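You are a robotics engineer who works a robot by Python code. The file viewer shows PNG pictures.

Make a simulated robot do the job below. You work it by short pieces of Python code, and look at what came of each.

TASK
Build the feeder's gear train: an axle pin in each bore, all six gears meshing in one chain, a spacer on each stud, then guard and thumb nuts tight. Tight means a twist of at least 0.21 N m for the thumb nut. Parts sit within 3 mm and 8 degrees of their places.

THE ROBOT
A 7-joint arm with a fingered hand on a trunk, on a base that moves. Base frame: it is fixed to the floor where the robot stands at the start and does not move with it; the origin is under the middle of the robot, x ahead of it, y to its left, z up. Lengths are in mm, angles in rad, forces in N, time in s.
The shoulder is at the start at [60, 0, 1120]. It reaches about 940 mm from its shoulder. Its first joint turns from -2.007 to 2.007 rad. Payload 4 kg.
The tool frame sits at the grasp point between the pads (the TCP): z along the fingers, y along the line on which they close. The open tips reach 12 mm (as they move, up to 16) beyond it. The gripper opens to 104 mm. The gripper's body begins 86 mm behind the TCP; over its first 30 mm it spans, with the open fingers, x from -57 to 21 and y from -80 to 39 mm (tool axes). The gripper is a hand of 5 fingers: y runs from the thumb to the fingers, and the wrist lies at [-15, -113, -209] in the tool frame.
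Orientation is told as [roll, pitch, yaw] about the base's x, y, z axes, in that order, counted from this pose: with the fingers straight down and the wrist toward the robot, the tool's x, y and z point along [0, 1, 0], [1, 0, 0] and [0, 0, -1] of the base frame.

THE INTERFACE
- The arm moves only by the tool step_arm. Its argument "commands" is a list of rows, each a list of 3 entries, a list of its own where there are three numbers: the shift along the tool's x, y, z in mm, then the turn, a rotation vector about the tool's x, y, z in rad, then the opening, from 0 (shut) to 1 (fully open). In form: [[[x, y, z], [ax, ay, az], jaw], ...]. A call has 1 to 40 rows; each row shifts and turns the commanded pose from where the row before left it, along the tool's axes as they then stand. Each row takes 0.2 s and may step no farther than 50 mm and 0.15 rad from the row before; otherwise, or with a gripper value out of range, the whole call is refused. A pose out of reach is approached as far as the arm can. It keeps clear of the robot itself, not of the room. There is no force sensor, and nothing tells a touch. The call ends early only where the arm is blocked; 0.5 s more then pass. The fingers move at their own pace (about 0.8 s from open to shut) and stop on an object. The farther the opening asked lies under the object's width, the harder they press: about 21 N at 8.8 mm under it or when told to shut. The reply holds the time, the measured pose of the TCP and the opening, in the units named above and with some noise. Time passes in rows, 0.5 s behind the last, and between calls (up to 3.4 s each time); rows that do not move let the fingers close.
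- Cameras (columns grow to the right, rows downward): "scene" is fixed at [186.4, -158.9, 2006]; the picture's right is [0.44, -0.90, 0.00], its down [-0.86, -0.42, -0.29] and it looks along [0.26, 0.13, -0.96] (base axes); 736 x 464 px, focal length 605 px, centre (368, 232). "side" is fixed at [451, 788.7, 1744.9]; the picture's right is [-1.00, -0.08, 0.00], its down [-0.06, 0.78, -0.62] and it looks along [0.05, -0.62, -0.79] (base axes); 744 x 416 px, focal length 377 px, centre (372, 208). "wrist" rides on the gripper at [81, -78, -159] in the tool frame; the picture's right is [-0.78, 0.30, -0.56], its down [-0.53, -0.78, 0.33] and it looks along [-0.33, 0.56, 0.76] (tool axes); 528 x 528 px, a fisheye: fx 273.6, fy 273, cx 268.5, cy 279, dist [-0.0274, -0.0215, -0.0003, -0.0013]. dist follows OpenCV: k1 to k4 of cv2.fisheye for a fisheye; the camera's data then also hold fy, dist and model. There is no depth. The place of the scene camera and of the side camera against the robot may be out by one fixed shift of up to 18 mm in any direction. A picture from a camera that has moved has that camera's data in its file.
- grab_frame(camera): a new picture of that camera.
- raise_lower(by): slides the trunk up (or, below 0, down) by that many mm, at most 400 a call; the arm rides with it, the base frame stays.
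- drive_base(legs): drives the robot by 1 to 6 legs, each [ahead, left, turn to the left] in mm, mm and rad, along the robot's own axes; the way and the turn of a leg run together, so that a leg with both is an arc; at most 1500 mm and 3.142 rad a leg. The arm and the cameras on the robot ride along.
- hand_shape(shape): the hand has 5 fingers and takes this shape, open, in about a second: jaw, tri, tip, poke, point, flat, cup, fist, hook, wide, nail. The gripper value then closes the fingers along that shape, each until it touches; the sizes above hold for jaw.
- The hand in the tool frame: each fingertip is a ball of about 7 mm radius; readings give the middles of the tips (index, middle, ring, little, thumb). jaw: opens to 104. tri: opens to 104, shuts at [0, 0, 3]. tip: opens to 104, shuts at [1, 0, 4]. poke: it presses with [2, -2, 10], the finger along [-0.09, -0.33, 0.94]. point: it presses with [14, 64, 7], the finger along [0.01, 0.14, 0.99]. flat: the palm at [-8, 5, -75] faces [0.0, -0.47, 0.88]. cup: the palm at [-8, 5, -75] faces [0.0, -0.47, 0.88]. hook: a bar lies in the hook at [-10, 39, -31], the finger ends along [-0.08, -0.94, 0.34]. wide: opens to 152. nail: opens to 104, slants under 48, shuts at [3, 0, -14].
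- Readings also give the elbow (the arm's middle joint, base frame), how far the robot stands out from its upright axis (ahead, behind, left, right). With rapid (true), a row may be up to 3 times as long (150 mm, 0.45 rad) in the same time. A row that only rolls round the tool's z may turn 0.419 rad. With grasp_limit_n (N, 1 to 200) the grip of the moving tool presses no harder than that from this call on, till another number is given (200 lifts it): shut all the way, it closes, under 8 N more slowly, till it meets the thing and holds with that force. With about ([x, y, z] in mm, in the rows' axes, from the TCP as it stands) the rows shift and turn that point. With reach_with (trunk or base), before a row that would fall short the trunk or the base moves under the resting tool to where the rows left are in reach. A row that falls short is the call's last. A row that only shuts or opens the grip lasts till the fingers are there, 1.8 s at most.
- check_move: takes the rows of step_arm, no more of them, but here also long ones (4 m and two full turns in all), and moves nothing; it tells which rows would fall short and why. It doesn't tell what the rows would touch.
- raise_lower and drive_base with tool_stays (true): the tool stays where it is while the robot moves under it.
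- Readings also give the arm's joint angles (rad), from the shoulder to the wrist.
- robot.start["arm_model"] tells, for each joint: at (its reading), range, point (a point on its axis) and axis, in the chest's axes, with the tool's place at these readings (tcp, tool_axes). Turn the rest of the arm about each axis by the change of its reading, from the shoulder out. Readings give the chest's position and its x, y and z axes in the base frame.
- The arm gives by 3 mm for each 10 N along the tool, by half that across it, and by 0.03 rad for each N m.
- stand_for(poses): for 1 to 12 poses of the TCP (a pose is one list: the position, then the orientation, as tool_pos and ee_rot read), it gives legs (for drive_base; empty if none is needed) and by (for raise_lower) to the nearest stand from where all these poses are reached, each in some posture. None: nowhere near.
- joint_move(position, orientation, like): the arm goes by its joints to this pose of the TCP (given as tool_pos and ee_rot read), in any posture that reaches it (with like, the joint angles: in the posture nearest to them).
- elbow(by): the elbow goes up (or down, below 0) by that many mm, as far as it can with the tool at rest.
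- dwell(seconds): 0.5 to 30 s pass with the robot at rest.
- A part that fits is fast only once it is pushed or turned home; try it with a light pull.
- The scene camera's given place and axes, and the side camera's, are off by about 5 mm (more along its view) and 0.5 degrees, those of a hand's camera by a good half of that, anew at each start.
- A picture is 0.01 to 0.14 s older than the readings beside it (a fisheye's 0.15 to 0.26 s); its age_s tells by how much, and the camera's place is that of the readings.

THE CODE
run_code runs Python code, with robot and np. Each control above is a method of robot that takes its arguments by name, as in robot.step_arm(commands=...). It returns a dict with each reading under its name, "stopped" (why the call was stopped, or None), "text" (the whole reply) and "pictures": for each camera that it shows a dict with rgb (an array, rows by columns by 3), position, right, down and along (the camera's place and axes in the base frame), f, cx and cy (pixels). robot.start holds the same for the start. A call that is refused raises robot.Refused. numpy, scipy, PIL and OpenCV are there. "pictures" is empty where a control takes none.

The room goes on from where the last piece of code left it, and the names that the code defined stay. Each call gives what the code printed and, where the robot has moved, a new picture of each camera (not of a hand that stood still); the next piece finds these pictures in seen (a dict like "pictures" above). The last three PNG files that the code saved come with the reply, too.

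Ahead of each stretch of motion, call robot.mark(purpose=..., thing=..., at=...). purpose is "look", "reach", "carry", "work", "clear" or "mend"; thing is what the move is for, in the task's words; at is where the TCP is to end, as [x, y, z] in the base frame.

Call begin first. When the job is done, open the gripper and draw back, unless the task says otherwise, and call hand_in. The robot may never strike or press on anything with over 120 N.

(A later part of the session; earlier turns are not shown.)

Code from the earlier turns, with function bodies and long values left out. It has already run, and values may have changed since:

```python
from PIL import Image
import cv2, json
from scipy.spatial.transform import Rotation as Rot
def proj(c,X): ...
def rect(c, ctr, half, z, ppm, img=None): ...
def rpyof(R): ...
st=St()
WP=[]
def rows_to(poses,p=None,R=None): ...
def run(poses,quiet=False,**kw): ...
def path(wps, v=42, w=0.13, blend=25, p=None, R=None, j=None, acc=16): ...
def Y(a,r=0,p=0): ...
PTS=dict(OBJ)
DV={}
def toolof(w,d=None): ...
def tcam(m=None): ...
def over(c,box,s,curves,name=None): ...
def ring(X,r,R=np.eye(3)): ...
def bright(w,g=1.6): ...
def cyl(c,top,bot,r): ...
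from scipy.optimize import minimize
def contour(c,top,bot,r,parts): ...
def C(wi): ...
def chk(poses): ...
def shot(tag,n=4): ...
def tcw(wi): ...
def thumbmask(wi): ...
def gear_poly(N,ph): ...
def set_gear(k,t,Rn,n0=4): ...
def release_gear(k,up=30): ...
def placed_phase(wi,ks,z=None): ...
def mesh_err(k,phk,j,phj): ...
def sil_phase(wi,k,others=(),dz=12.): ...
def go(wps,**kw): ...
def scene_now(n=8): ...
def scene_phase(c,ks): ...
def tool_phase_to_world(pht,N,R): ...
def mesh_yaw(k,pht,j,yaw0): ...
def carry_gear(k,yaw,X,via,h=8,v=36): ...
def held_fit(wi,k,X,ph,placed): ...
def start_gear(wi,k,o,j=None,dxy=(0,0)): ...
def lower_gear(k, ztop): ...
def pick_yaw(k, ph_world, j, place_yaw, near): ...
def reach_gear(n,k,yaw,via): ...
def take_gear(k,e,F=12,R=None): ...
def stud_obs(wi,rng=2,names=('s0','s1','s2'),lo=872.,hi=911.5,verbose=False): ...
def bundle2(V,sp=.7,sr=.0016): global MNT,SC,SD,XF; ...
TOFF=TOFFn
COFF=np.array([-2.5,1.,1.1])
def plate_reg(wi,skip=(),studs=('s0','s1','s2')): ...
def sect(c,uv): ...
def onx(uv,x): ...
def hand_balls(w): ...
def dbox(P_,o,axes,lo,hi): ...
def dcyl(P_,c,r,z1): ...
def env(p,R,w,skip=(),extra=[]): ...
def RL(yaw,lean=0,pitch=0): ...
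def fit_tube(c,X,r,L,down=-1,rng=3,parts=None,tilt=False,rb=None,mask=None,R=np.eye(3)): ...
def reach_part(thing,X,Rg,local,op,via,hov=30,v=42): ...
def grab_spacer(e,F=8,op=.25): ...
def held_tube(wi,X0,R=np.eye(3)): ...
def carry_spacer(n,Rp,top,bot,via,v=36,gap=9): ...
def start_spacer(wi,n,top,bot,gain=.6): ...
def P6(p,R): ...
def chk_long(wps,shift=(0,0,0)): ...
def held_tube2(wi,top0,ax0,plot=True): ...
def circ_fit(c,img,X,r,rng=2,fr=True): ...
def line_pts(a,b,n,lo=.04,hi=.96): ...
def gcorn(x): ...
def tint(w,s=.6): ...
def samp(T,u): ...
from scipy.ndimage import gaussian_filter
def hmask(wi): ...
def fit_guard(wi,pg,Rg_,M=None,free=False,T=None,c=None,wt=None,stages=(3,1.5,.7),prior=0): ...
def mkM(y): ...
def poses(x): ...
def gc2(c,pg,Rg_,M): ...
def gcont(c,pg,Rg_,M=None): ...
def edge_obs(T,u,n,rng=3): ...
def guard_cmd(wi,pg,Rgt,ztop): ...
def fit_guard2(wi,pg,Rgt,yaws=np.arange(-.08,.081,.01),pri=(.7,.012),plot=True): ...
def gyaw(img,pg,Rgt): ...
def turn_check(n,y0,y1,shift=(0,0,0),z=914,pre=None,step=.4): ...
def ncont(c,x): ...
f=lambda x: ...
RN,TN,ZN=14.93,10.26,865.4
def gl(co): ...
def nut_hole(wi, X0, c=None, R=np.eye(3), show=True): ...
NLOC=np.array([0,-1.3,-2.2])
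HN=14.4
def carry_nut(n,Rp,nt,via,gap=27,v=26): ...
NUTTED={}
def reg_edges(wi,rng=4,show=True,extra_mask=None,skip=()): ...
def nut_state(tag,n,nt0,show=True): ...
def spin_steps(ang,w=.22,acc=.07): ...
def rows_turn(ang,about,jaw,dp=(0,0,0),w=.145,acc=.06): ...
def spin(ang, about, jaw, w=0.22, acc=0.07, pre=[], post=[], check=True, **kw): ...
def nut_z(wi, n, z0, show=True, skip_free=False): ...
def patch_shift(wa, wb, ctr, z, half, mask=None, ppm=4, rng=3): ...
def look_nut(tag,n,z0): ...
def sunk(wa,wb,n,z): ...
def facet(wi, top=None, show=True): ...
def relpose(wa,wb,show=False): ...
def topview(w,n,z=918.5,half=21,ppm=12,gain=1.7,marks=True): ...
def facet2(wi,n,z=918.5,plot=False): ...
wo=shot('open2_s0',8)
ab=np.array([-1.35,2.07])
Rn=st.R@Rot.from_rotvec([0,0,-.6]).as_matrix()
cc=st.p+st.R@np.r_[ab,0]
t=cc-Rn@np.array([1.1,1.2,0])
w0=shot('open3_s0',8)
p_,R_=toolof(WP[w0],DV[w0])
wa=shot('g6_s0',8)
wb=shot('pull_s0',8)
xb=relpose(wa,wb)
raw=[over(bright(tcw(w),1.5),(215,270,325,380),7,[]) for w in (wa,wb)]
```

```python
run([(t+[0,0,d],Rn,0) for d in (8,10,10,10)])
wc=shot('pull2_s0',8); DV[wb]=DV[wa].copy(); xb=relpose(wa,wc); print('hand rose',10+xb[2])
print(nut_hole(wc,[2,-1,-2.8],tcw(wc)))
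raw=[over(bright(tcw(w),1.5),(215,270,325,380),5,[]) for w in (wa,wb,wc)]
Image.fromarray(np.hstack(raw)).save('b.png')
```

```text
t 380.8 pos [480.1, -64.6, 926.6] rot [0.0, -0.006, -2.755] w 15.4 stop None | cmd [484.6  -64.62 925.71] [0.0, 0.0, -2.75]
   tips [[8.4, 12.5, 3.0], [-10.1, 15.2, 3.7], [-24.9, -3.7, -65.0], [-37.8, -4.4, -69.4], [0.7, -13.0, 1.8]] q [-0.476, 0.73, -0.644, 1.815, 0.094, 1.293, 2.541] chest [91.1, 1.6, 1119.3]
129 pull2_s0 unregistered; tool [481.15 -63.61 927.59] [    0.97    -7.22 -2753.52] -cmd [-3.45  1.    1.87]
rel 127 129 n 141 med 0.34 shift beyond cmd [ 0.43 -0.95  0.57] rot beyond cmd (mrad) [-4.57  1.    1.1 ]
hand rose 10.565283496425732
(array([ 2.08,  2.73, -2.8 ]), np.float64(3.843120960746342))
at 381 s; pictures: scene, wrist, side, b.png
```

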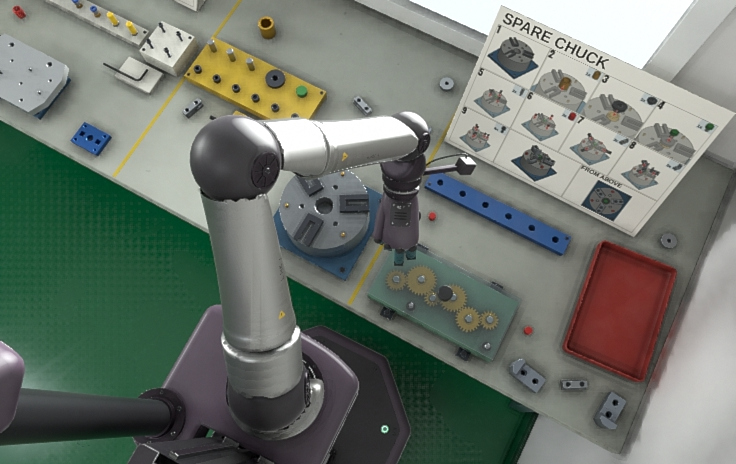

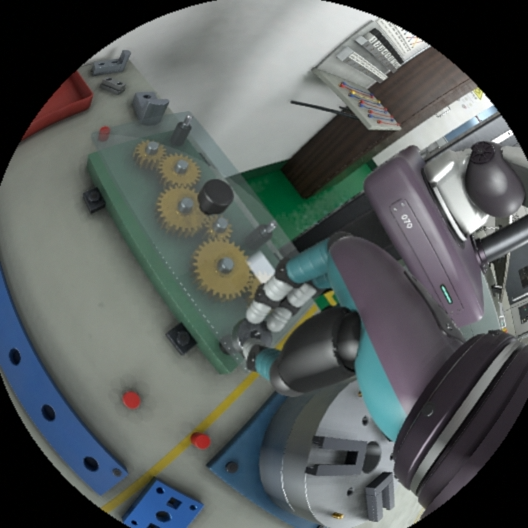

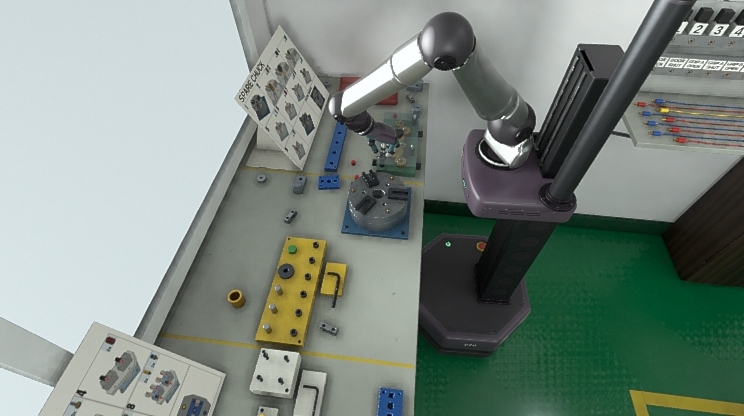

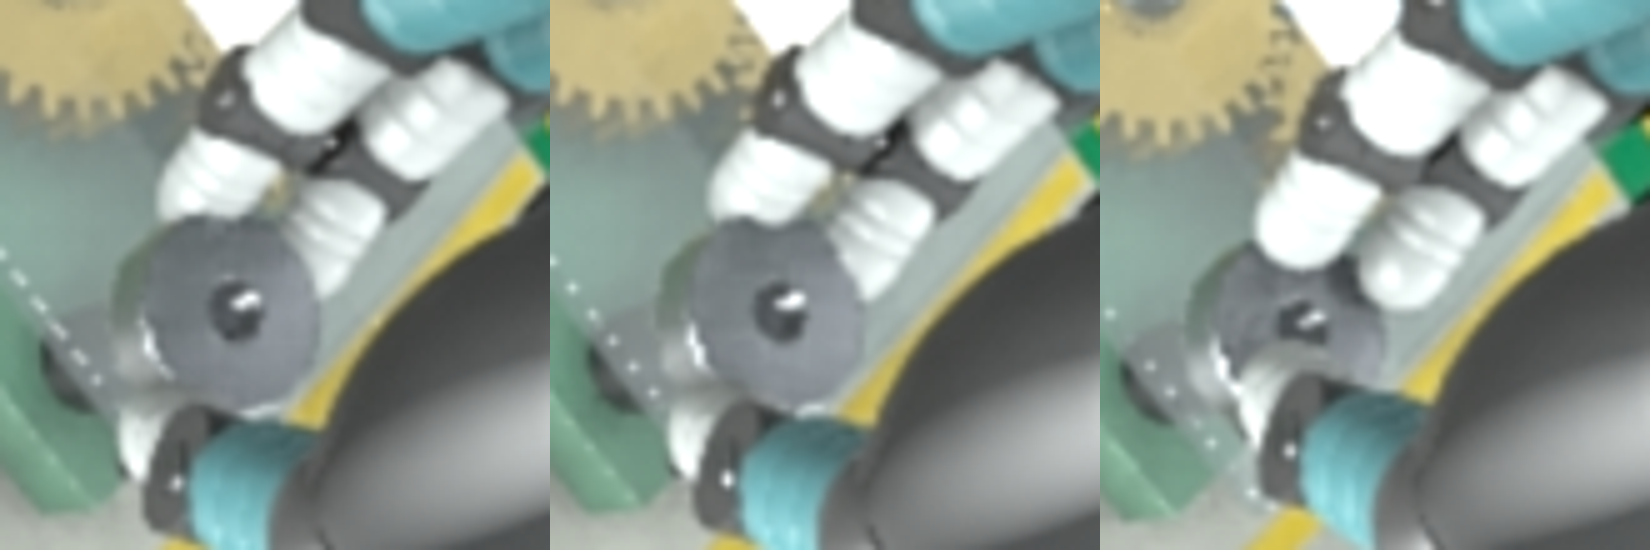

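```python
NUTTED['s0']=918.5
N2=np.r_[PTS['n2'][:2],ZN]; print(N2)
g2=N2+[0,0,-2.2]
for yw in (-1.2,-.9,-.6,-.3,0,.3,.6): print(yw,env(g2,Y(yw),44,skip=('table','sp0','sp1','knob')),end=' | ')
print()
Rg=Y(-.3); gk=N2-Rg@NLOC-COFF
p0=st.p.copy()
wps=[(p0+[0,0,28],st.R,.42),((510,-150,985),Y(-2.0),.42),((580,-340,990),Y(-1.0),.42),((690,-490,965),Y(-.35),.42),(gk+[0,0,58],Rg,.42),(gk+[0,0,28],Rg,.42)]
ps=path(wps,v=42,w=.14,acc=12,blend=18); print(len(ps),[env(p+COFF,R,44,skip=('table','sp0','sp1','knob')) for p,R,j in ps[8:]]); chk(ps+path([(gk,None,None)],p=ps[-1][0],R=Rg,j=.42))
ims=[]
for w in (92,94):
    c=C(w); m=proj(c,N2).astype(int); ims.append(over(bright(c,1.3),(m[0]-60,m[1]-50,m[0]+50,m[1]+60),6,[(cyl(c,N2,N2-[0,0,10],RN)[::2],(255,0,0))]))
Image.fromarray(np.hstack(ims)).save('a.png')
```

```text
[ 730.64 -514.83  865.4 ]
-1.2 (np.float64(-2.2), 'poster') | -0.9 (np.float64(10.1), 'support') | -0.6 (np.float64(9.8), 'wall') | -0.3 (np.float64(10.5), 'wall') | 0 (np.float64(9.6), 'tray') | 0.3 (np.float64(-18.6), 'wall') | 0.6 (np.float64(-47.0), 'wall') | 
23 [(np.float64(127.1), 'support'), (np.float64(126.8), 'support'), (np.float64(127.5), 'support'), (np.float64(129.1), 'support'), (np.float64(113.8), 'tray'), (np.float64(102.4), 'tray'), (np.float64(90.9), 'support'), (np.float64(74.5), 'support'), (np.float64(72.7), 'support'), (np.float64(64.4), 'poster'), (np.float64(46.7), 'poster'), (np.float64(26.0), 'wall'), (np.float64(13.3), 'wall'), (np.float64(10.1), 'wall'), (np.float64(10.1), 'wall')]
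every row is in reach
fingertips at the last pose, as now bent (base frame): [[743.0, -511.0, 860.0], [741.0, -529.0, 859.0], [718.0, -537.0, 928.0], [714.0, -548.0, 933.0], [717.0, -510.0, 861.0]]
at 381 s; pictures: scene, wrist, side, a.png
```

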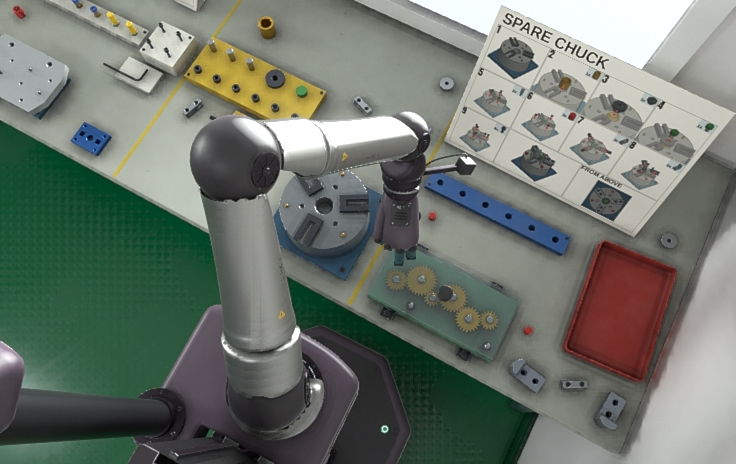

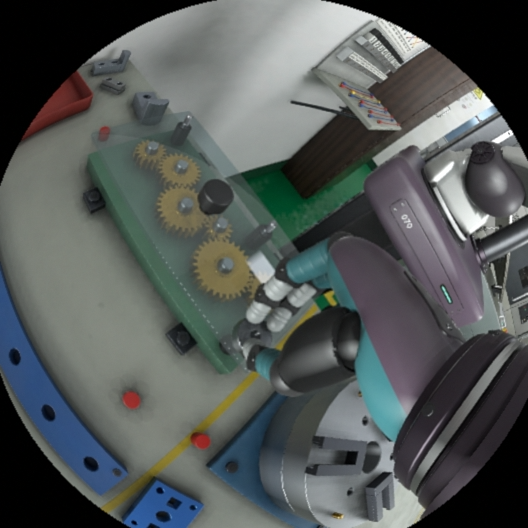

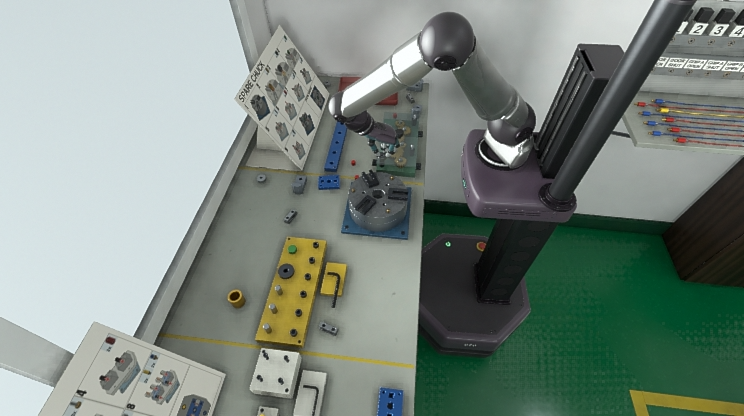

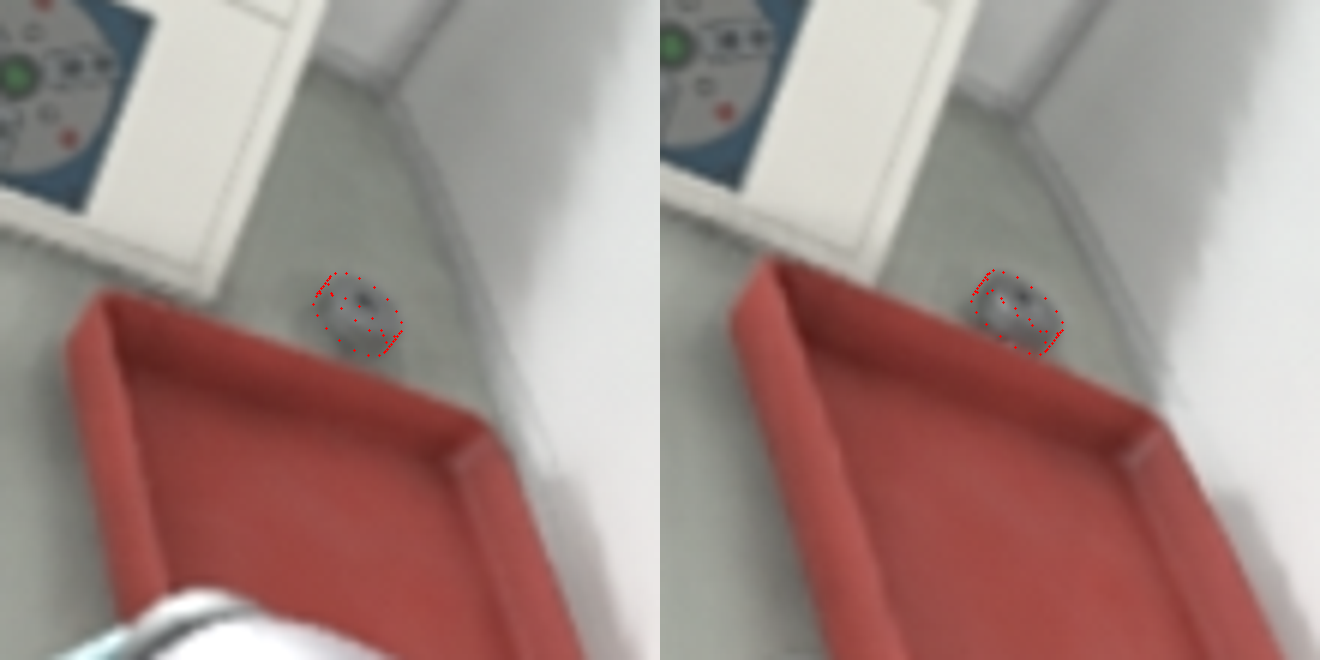

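```python
def grid(im,ctr,half,ppm):
    im=im.copy()
    for v in range(-700,1000,20):
        r=int((half-(v-ctr[0]))*ppm); q=int((half-(v-ctr[1]))*ppm)
        if 0<=r<im.shape[0]: cv2.line(im,(0,r),(12,r),(255,255,0),1); cv2.putText(im,str(v),(14,r+4),0,.4,(255,255,0),1)
        if 0<=q<im.shape[1]: cv2.line(im,(q,0),(q,12),(255,255,0),1); cv2.putText(im,str(v),(q-16,24),0,.4,(255,255,0),1)
    return im
sc=scene_now(); ctr=(720,-520)
ims=[grid(rect(c,ctr,110,851,2.5,img=bright(c,1.3)['rgb']),ctr,110,2.5) for c in (sc,C(92),C(98))]
ims2=[grid(rect(c,ctr,110,880,2.5,img=bright(c,1.3)['rgb']),ctr,110,2.5) for c in (sc,C(92),C(94))]
Image.fromarray(np.vstack([np.hstack(ims),np.hstack(ims2)])).save('a.png')
```

```text
at 381 s; pictures: a.png
```

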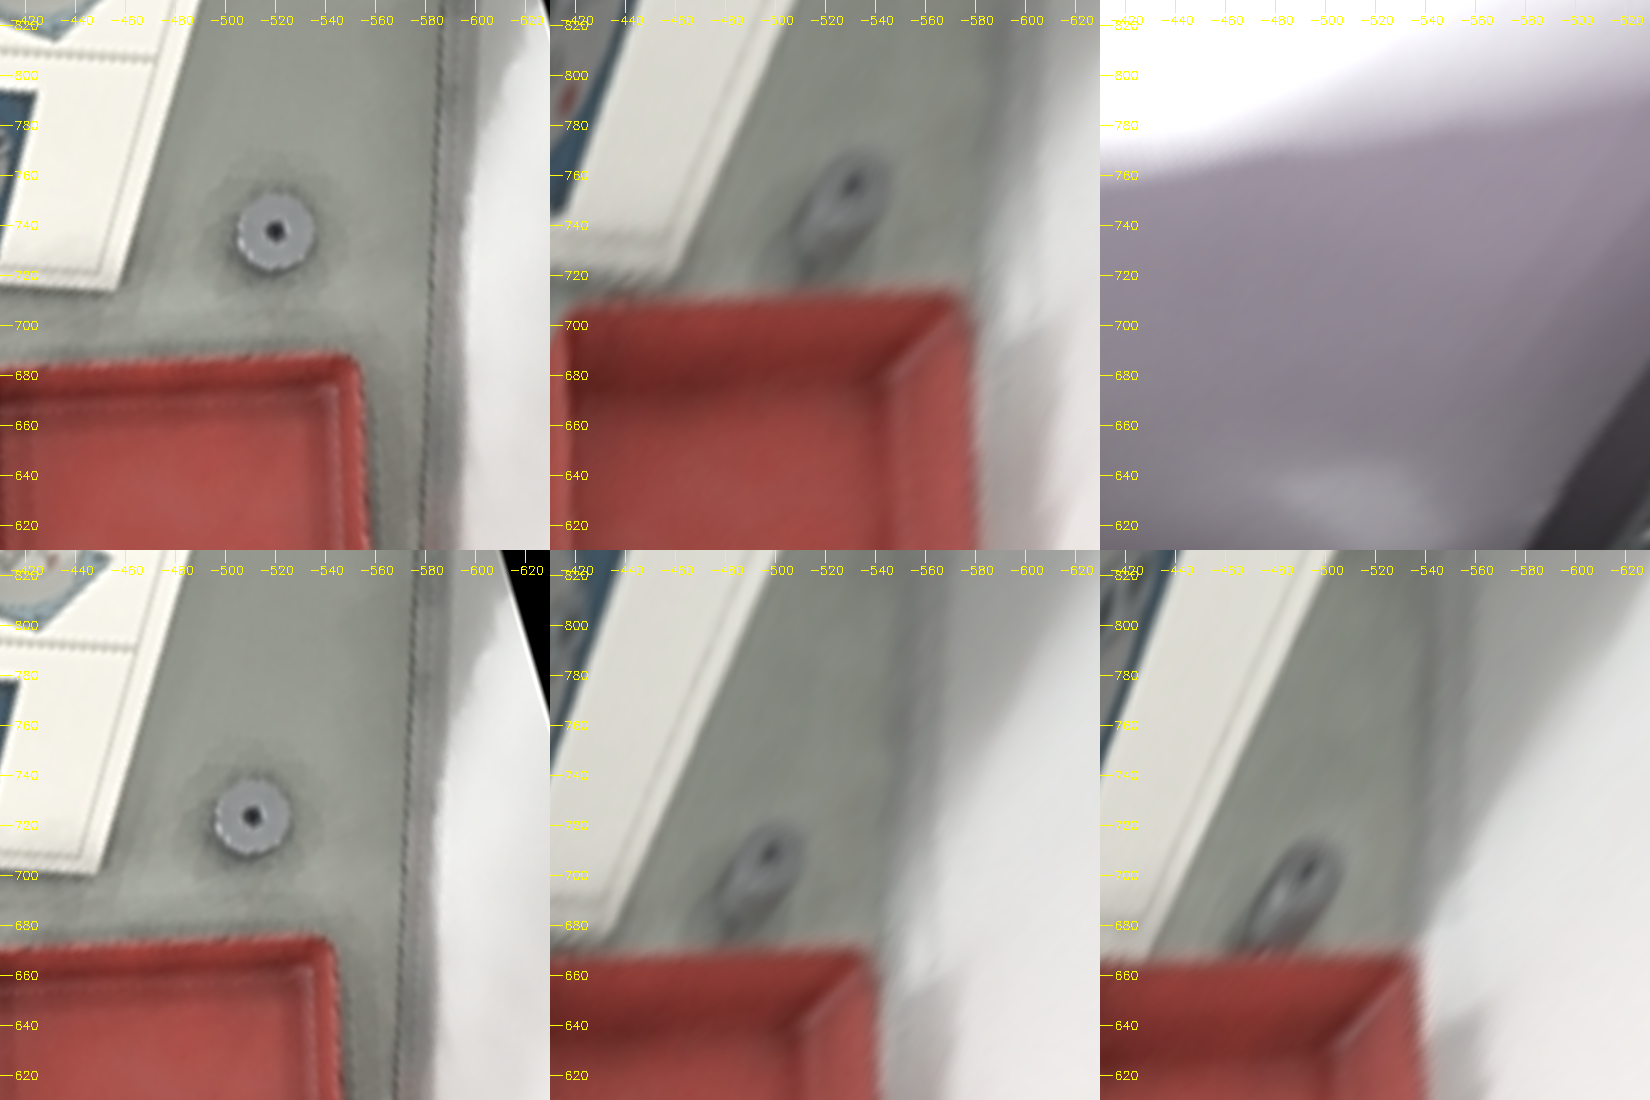

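```python
robot.mark(purpose='reach',thing='thumb nut',at=[float(x) for x in gk])
wps=[(p0+[0,0,28],st.R,.42),((510,-150,985),Y(-2.0),.42),((580,-340,990),Y(-1.0),.42),((690,-485,965),Y(-.35),.42),(gk+[0,10,60],Rg,.42),(gk+[0,6,34],Rg,.42)]
ps=path(wps,v=42,w=.14,acc=12,blend=18,j=.3); chk(ps); run(ps+[ps[-1]])
wi=shot('hov_n2',6); c=C(wi)
t_,b_,im=fit_tube(c,N2,RN-.3,TN,rb=4.,rng=6); print(t_)
t_,rh=nut_hole(wi,t_); p_,R_=toolof(WP[wi],DV[wi]); print(t_,rh,R_.T@(t_-p_))
Image.fromarray(im).save('a.png')
Image.fromarray(grid(rect(c,ctr,110,851,4,img=bright(c,1.3)['rgb']),ctr,110,4)).save('b.png'); print(st.last['elbow'])
```

```text
every row is in reach
fingertips at the last pose, as now bent (base frame): [[743.0, -505.0, 894.0], [740.0, -523.0, 893.0], [718.0, -532.0, 962.0], [713.0, -543.0, 967.0], [717.0, -504.0, 895.0]]
t 386.5 pos [728.2, -509.4, 895.6] rot [0.002, -0.001, -0.306] w 42.8 stop None | cmd [ 734.38 -510.22  896.1 ] [0.0, 0.0, -0.3]
   tips [[7.4, 28.8, 4.3], [-8.0, 28.8, 5.1], [-25.2, -6.9, -55.2], [-36.3, -8.8, -61.8], [0.6, -29.6, 2.6]] q [0.977, 1.367, 0.66, 0.553, -0.365, 0.737, -0.496] chest [89.6, -1.8, 1119.2]
130 hov_n2 unregistered; tool [ 728.35 -506.33  897.19] [   0.92    0.4  -305.12] -cmd [-6.03  3.88  1.09]
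[ 729.59 -512.66  865.4 ]
[ 729.67 -512.77  865.4 ] 3.968623586128315 [-5.77  3.21 31.79]
[339.6, -282.8, 1189.7]
at 387 s; pictures: scene, wrist, side, a.png, b.png
```

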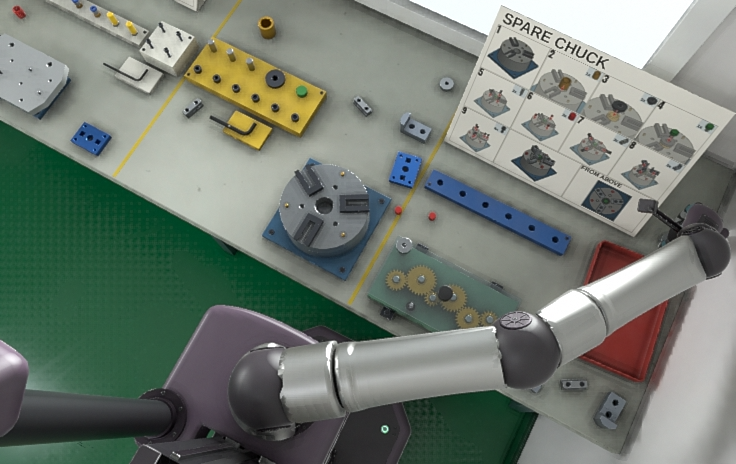

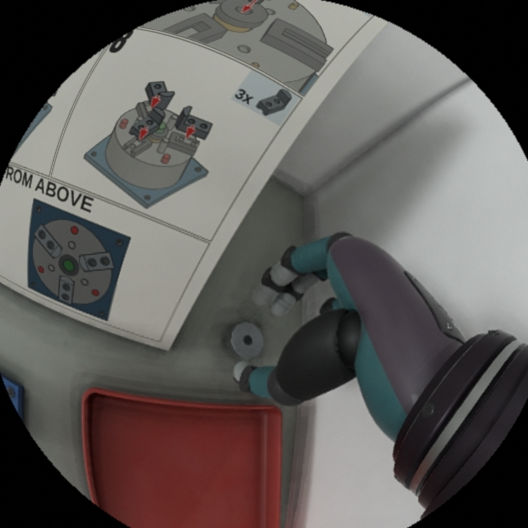

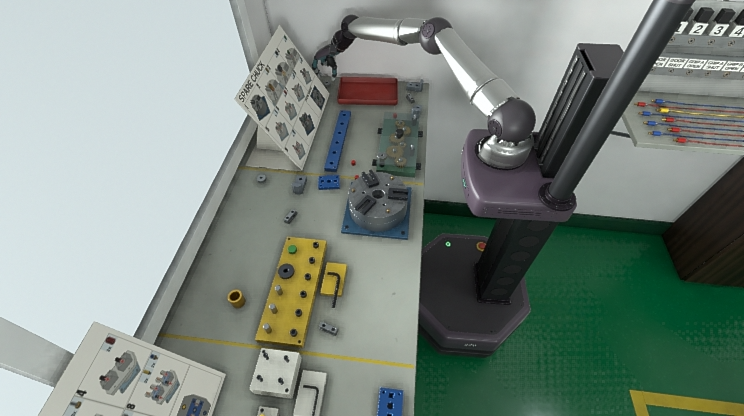

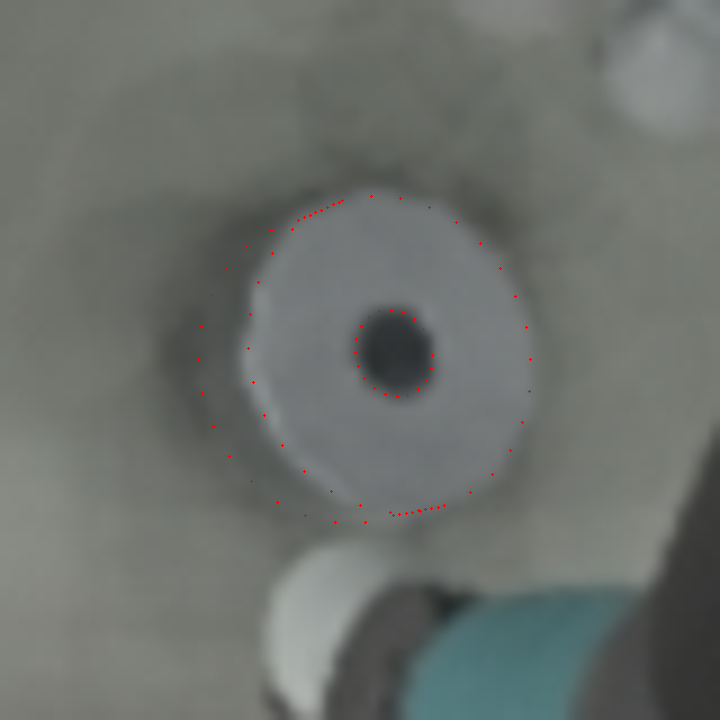

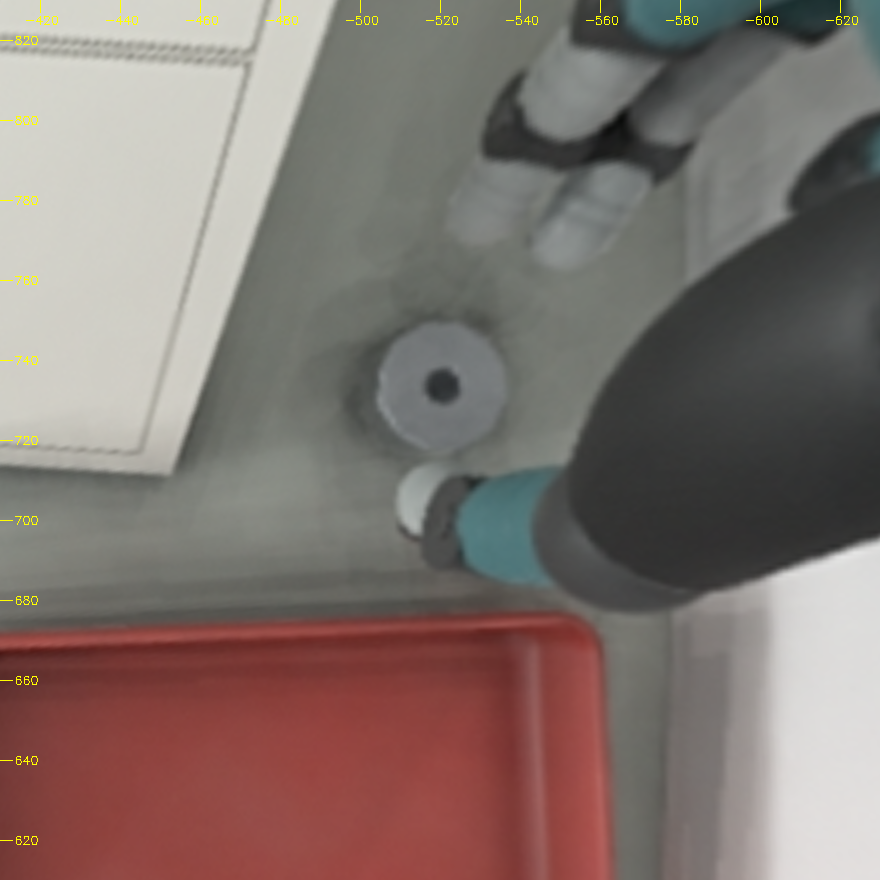

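```python
NLOC=np.array([.8,.8,-2.2])
e=R_@(R_.T@(t_-p_)-NLOC); t=st.p+e+[0,0,.4]; print(t)
robot.mark(purpose='reach',thing='thumb nut',at=[float(x) for x in t_-[0,0,2.2]])
ps=path([(t+[0,0,20],None,.42),(t,None,.42)],v=9,acc=5,blend=3); chk(ps)
run(ps+[(t,st.R,.32),(t,st.R,0),(t,st.R,0),(t,st.R,0)],grasp_limit_n=12)
wi=shot('grip_n2',6); c=tcw(wi)
nt,rh=nut_hole(wi,NLOC,c); print(nt,rh)
over(bright(c,1.8),(215,290,305,380),9,[(contour(c,nt,nt+[0,0,TN],RN,[('t',-180,170,36),('b',10,170,14)])[0],(255,0,0))],'a.png');
```

```text
[ 734.7  -517.17  862.5 ]
every row is in reach
fingertips at the last pose, as now bent (base frame): [[759.0, -517.0, 859.0], [754.0, -533.0, 859.0], [715.0, -538.0, 918.0], [709.0, -548.0, 925.0], [700.0, -507.0, 860.0]]
t 389.8 pos [729.1, -516.3, 863.3] rot [0.002, -0.001, -0.306] w 22.2 stop None | cmd [ 734.7  -517.17  862.5 ] [0.0, 0.0, -0.3]
   tips [[9.4, 18.2, 4.5], [-9.2, 19.3, 5.2], [-24.4, -6.5, -61.7], [-35.7, -8.2, -67.4], [0.0, -18.0, 2.4]] q [0.96, 1.452, 0.663, 0.468, -0.356, 0.731, -0.541] chest [89.8, -1.9, 1119.2]
131 grip_n2 unregistered; tool [ 730.07 -515.74  863.51] [   0.41    0.78 -304.09] -cmd [-4.63  1.43  1.  ]
[ 0.47  1.01 -2.2 ] 3.9218278519589265
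at 390 s; pictures: scene, wrist, side, a.png
```

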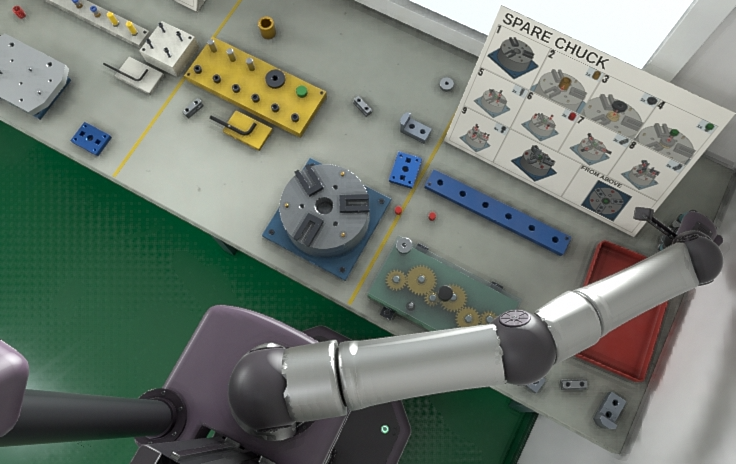

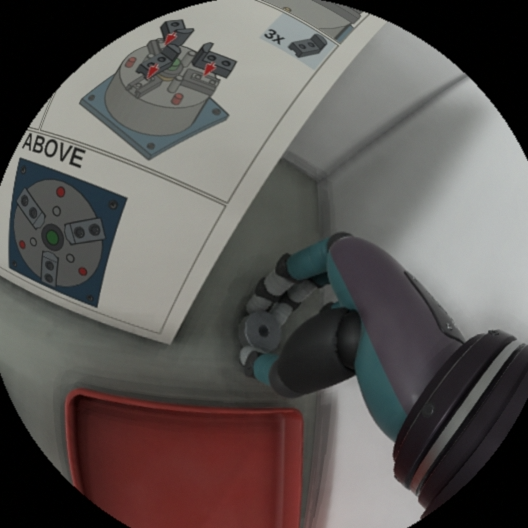

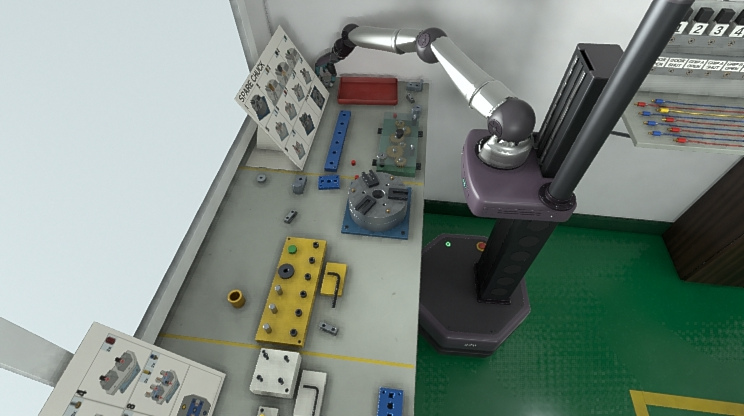

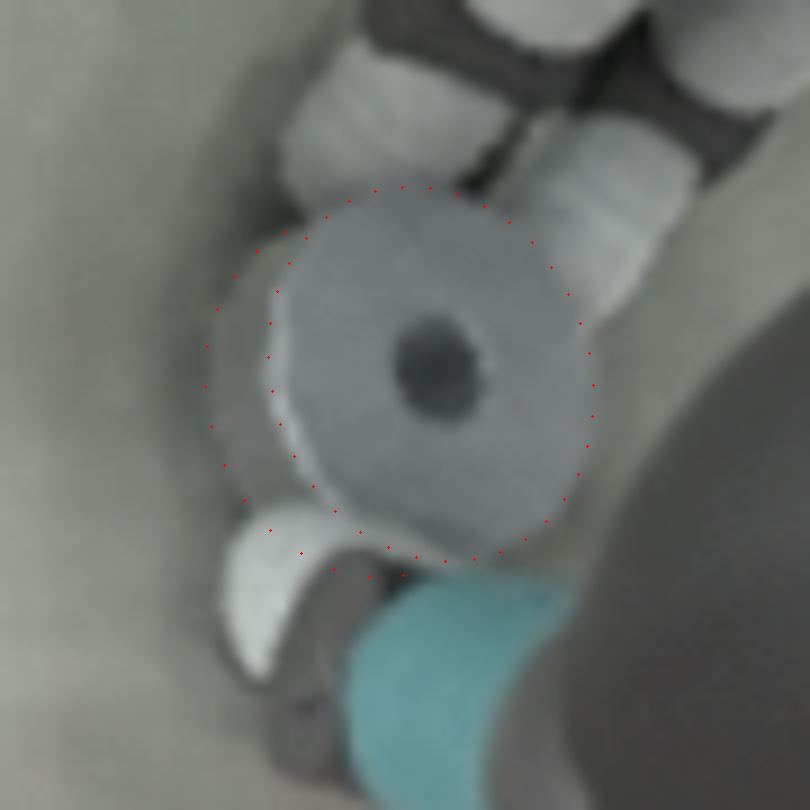

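```python
p0=st.p.copy(); Rp=Y(2.9); nt=np.array([.5,1.0,-2.2])
S=np.r_[PTS['ms2'][:2],913.3]; t=S+[0,0,27+HN]-Rp@nt-COFF
via=[(p0+[0,6,50],None,0),((690,-470,965),Y(-.3),0),((590,-370,985),Y(.2),0),((500,-310,985),Y(1.2),0),((420,-280,975),Y(2.3),0)]
ps=path(via+[(t+[0,0,6],Rp,0),(t,Rp,0)],blend=14,acc=8,v=36,w=.145); print(len(ps),[env(p+COFF,R,25,skip=('table','sp0','sp1','knob'))[0] for p,R,j in ps])
rows=rows_to(ps)+[[[0,0,27],[0,0,0],0]]+[[[0,0,0],[0,0,1.25],0]]*5
print(robot.check_move(commands=rows)['text'] if len(rows)<=40 else 'long')
```

```text
30 [np.float64(10.1), np.float64(12.0), np.float64(15.9), np.float64(29.9), np.float64(32.5), np.float64(54.7), np.float64(58.1), np.float64(56.5), np.float64(75.1), np.float64(91.2), np.float64(95.1), np.float64(97.2), np.float64(99.6), np.float64(102.5), np.float64(105.9), np.float64(109.7), np.float64(111.5), np.float64(112.4), np.float64(113.7), np.float64(115.4), np.float64(117.5), np.float64(120.0), np.float64(122.9), np.float64(126.0), np.float64(126.5), np.float64(127.5), np.float64(129.0), np.float64(130.6), np.float64(131.3), np.float64(129.3)]
every row is in reach
fingertips at the last pose, as now bent (base frame): [[359.0, -279.0, 922.0], [362.0, -261.0, 921.0], [390.0, -252.0, 987.0], [394.0, -241.0, 993.0], [396.0, -278.0, 922.0]]
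at 390 s; pictures: scene, wrist, side
```

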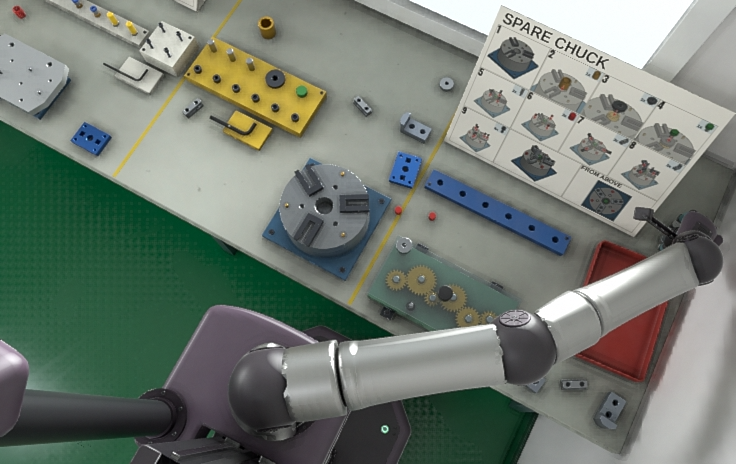

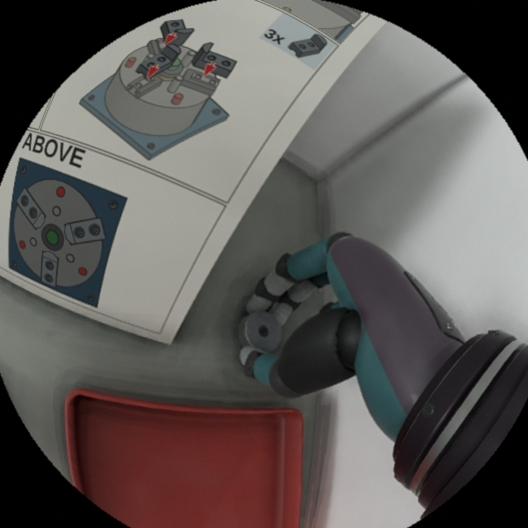

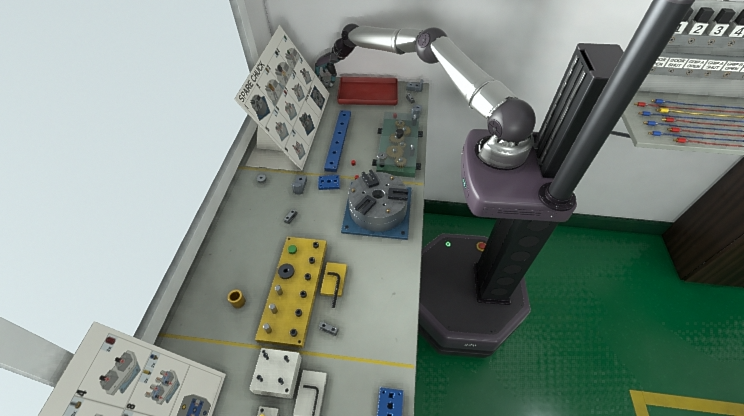

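```python
Rp=Y(.6); t=S+[0,0,27+HN]-Rp@nt-COFF
via=[(p0+[0,6,50],None,0),((690,-470,960),Y(-.3),0),((570,-380,975),Y(.1),0),((430,-290,975),Y(.5),0)]
ps=path(via+[(t+[0,0,6],Rp,0),(t,Rp,0)],blend=14,acc=8,v=40,w=.145); print(len(ps),min(env(p+COFF,R,25,skip=('table','sp0','sp1','knob'))[0] for p,R,j in ps))
tx=robot.check_move(commands=rows_to(ps)+[[[0,0,27],[0,0,0],0]]+[[[0,0,0],[0,0,1.27],0]]*3+[[[0,0,0],[0,0,-1.28],0]]*5)['text']; print(tx); assert 'every row' in tx
robot.mark(purpose='carry',thing='thumb nut',at=[float(S[0]),float(S[1]),921.])
run(ps+[ps[-1]])
wi=shot('hov_s2',8); p_,R_=toolof(WP[wi],DV[wi]); c=reg_edges(wi,rng=3.2)
nt,rh=nut_hole(wi,nt,tcw(wi)); print(nt,rh)
cur=[(contour(tcw(wi),nt,nt+[0,0,TN],RN,[('t',-180,170,36),('b',10,170,14)])[0],(255,0,0)),(cyl(c,S,S-[0,0,10],4)[::2],(0,0,255))]
over(bright(c,1.5),(205,290,305,390),9,cur,'a.png')
p_,R_=toolof(WP[wi],DV[wi]); print('nut',p_+R_@(nt+[0,0,HN])-S); LAG=p_-st.p
```

```text
17 10.1
every row is in reach
fingertips at the last pose, as now bent (base frame): [[359.0, -285.0, 921.0], [357.0, -267.0, 921.0], [383.0, -251.0, 987.0], [383.0, -239.0, 993.0], [395.0, -275.0, 922.0]]
t 394.4 pos [377.6, -275.0, 953.6] rot [0.0, -0.001, 0.593] w 23.1 stop None | cmd [ 381.67 -277.89  951.4 ] [0.0, 0.0, 0.6]
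   tips [[8.5, 17.7, 4.6], [-9.4, 17.8, 4.5], [-25.4, -4.1, -64.5], [-37.3, -5.9, -70.1], [-0.3, -18.6, 2.2]] q [1.946, 0.688, 0.955, 1.99, 0.136, 0.796, -1.787] chest [89.7, -0.7, 1120.1]
132 hov_s2 n 43 tool [ 377.66 -276.49  953.12] [ -0.93   0.16 595.06] -cmd [-4.01  1.39  1.72] d [ 1.5   0.49 -0.05] [ 0.83 -0.74  1.56] rms 0.06
132 hov_s2 pts 212 score 4.76 tool [ 377.06 -276.02  953.34] [ -0.76   1.52 595.11] -cmd [-4.6   1.87  1.94] read [377.6, -275.0, 953.6]
[-0.02  1.1  -2.2 ] 3.7661503592328485
nut [-1.73  0.48 27.83]
at 394 s; pictures: scene, wrist, side, b.png, a.png
```

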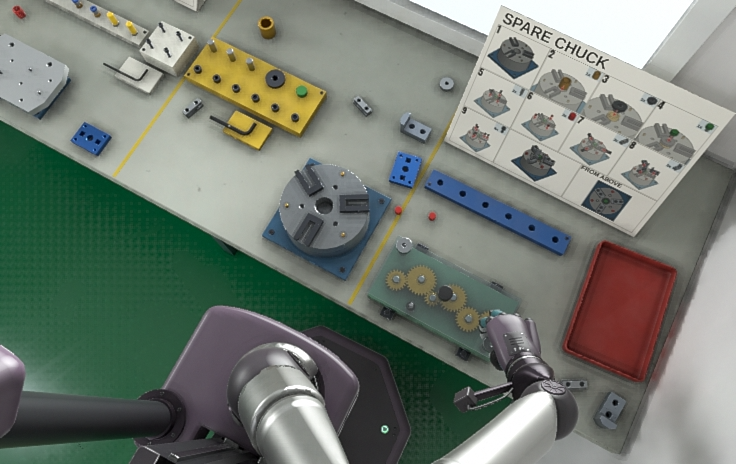

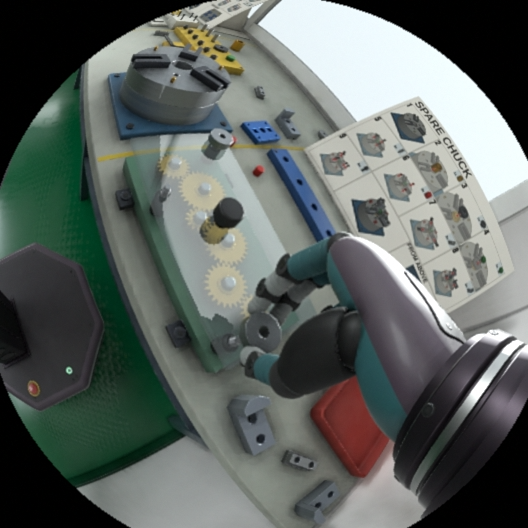

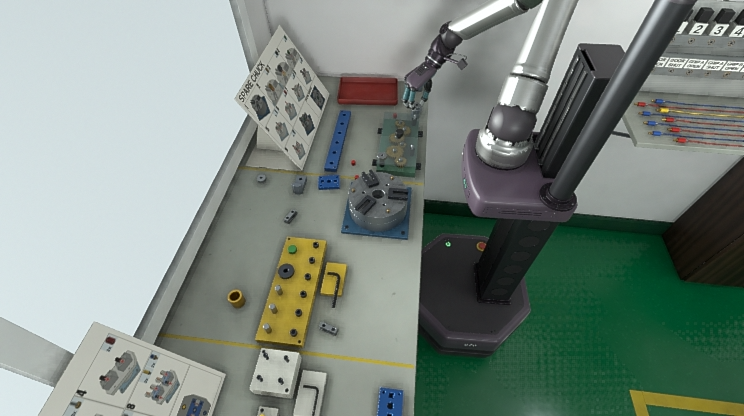

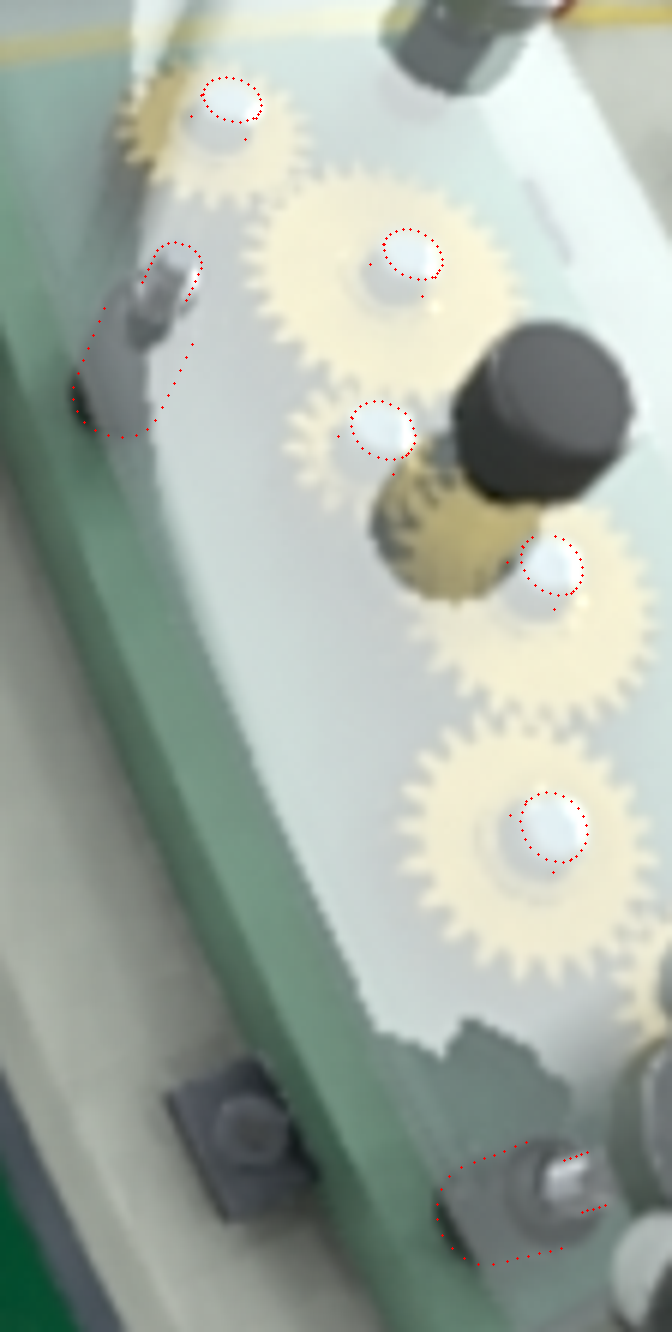

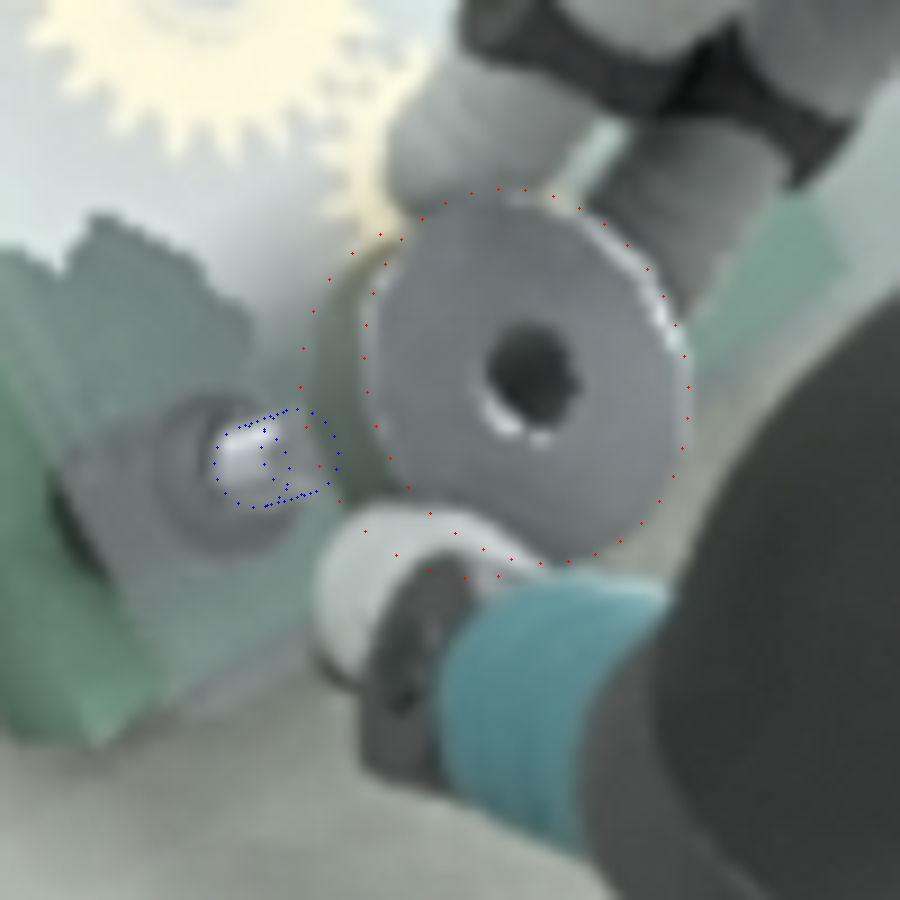

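```python
e=S+[0,0,2.]-(p_+R_@(nt+[0,0,HN])); t=st.p+e
run(path([(t+[0,0,14],None,0),(t,None,0)],v=7,acc=4,blend=3)+[(t,st.R,0)])
wi,nt,p_,R_=nut_state('low_s2','s2',nt)
c=C(132); X0=np.r_[PTS['ms0'][:2],918.]; m=proj(c,X0).astype(int)
over(bright(c,1.2),(m[0]-28,m[1]-20,m[0]+22,m[1]+36),14,[(cyl(c,X0,X0-[0,0,TN],RN)[::2],(255,0,0)),(proj(c,ring(np.r_[X0[:2],903.5],8)),(0,0,255))],'b.png');
```

```text
t 395.9 pos [378.4, -276.4, 926.2] rot [0.0, -0.001, 0.593] w 21.9 stop None | cmd [ 383.4  -278.37  925.57] [0.0, 0.0, 0.6]
   tips [[8.5, 17.7, 4.6], [-8.7, 17.5, 2.5], [-25.4, -4.1, -64.5], [-37.3, -5.9, -70.1], [0.7, -19.0, 3.7]] q [1.824, 0.689, 0.791, 1.993, 0.248, 0.749, -1.922] chest [89.7, -0.7, 1120.3]
133 low_s2 n 45 tool [ 380.17 -277.3   926.21] [ -1.34  -1.57 593.41] -cmd [-3.23  1.07  0.65] d [0.19 0.17 0.18] [ 1.81 -0.83 -0.68] rms 0.06
133 low_s2 pts 182 score 4.86 tool [ 379.09 -276.74  926.47] [  0.08  -2.49 592.62] -cmd [-4.31  1.63  0.9 ] read [378.4, -276.4, 926.2]
  nut in tool [ 0.25  0.48 -2.2 ] r 3.76 | bottom [-0.34 -0.33  0.97] | if on axis: top z 928.26 side -0.42
at 396 s; pictures: scene, wrist, side, a.png, b.png
```

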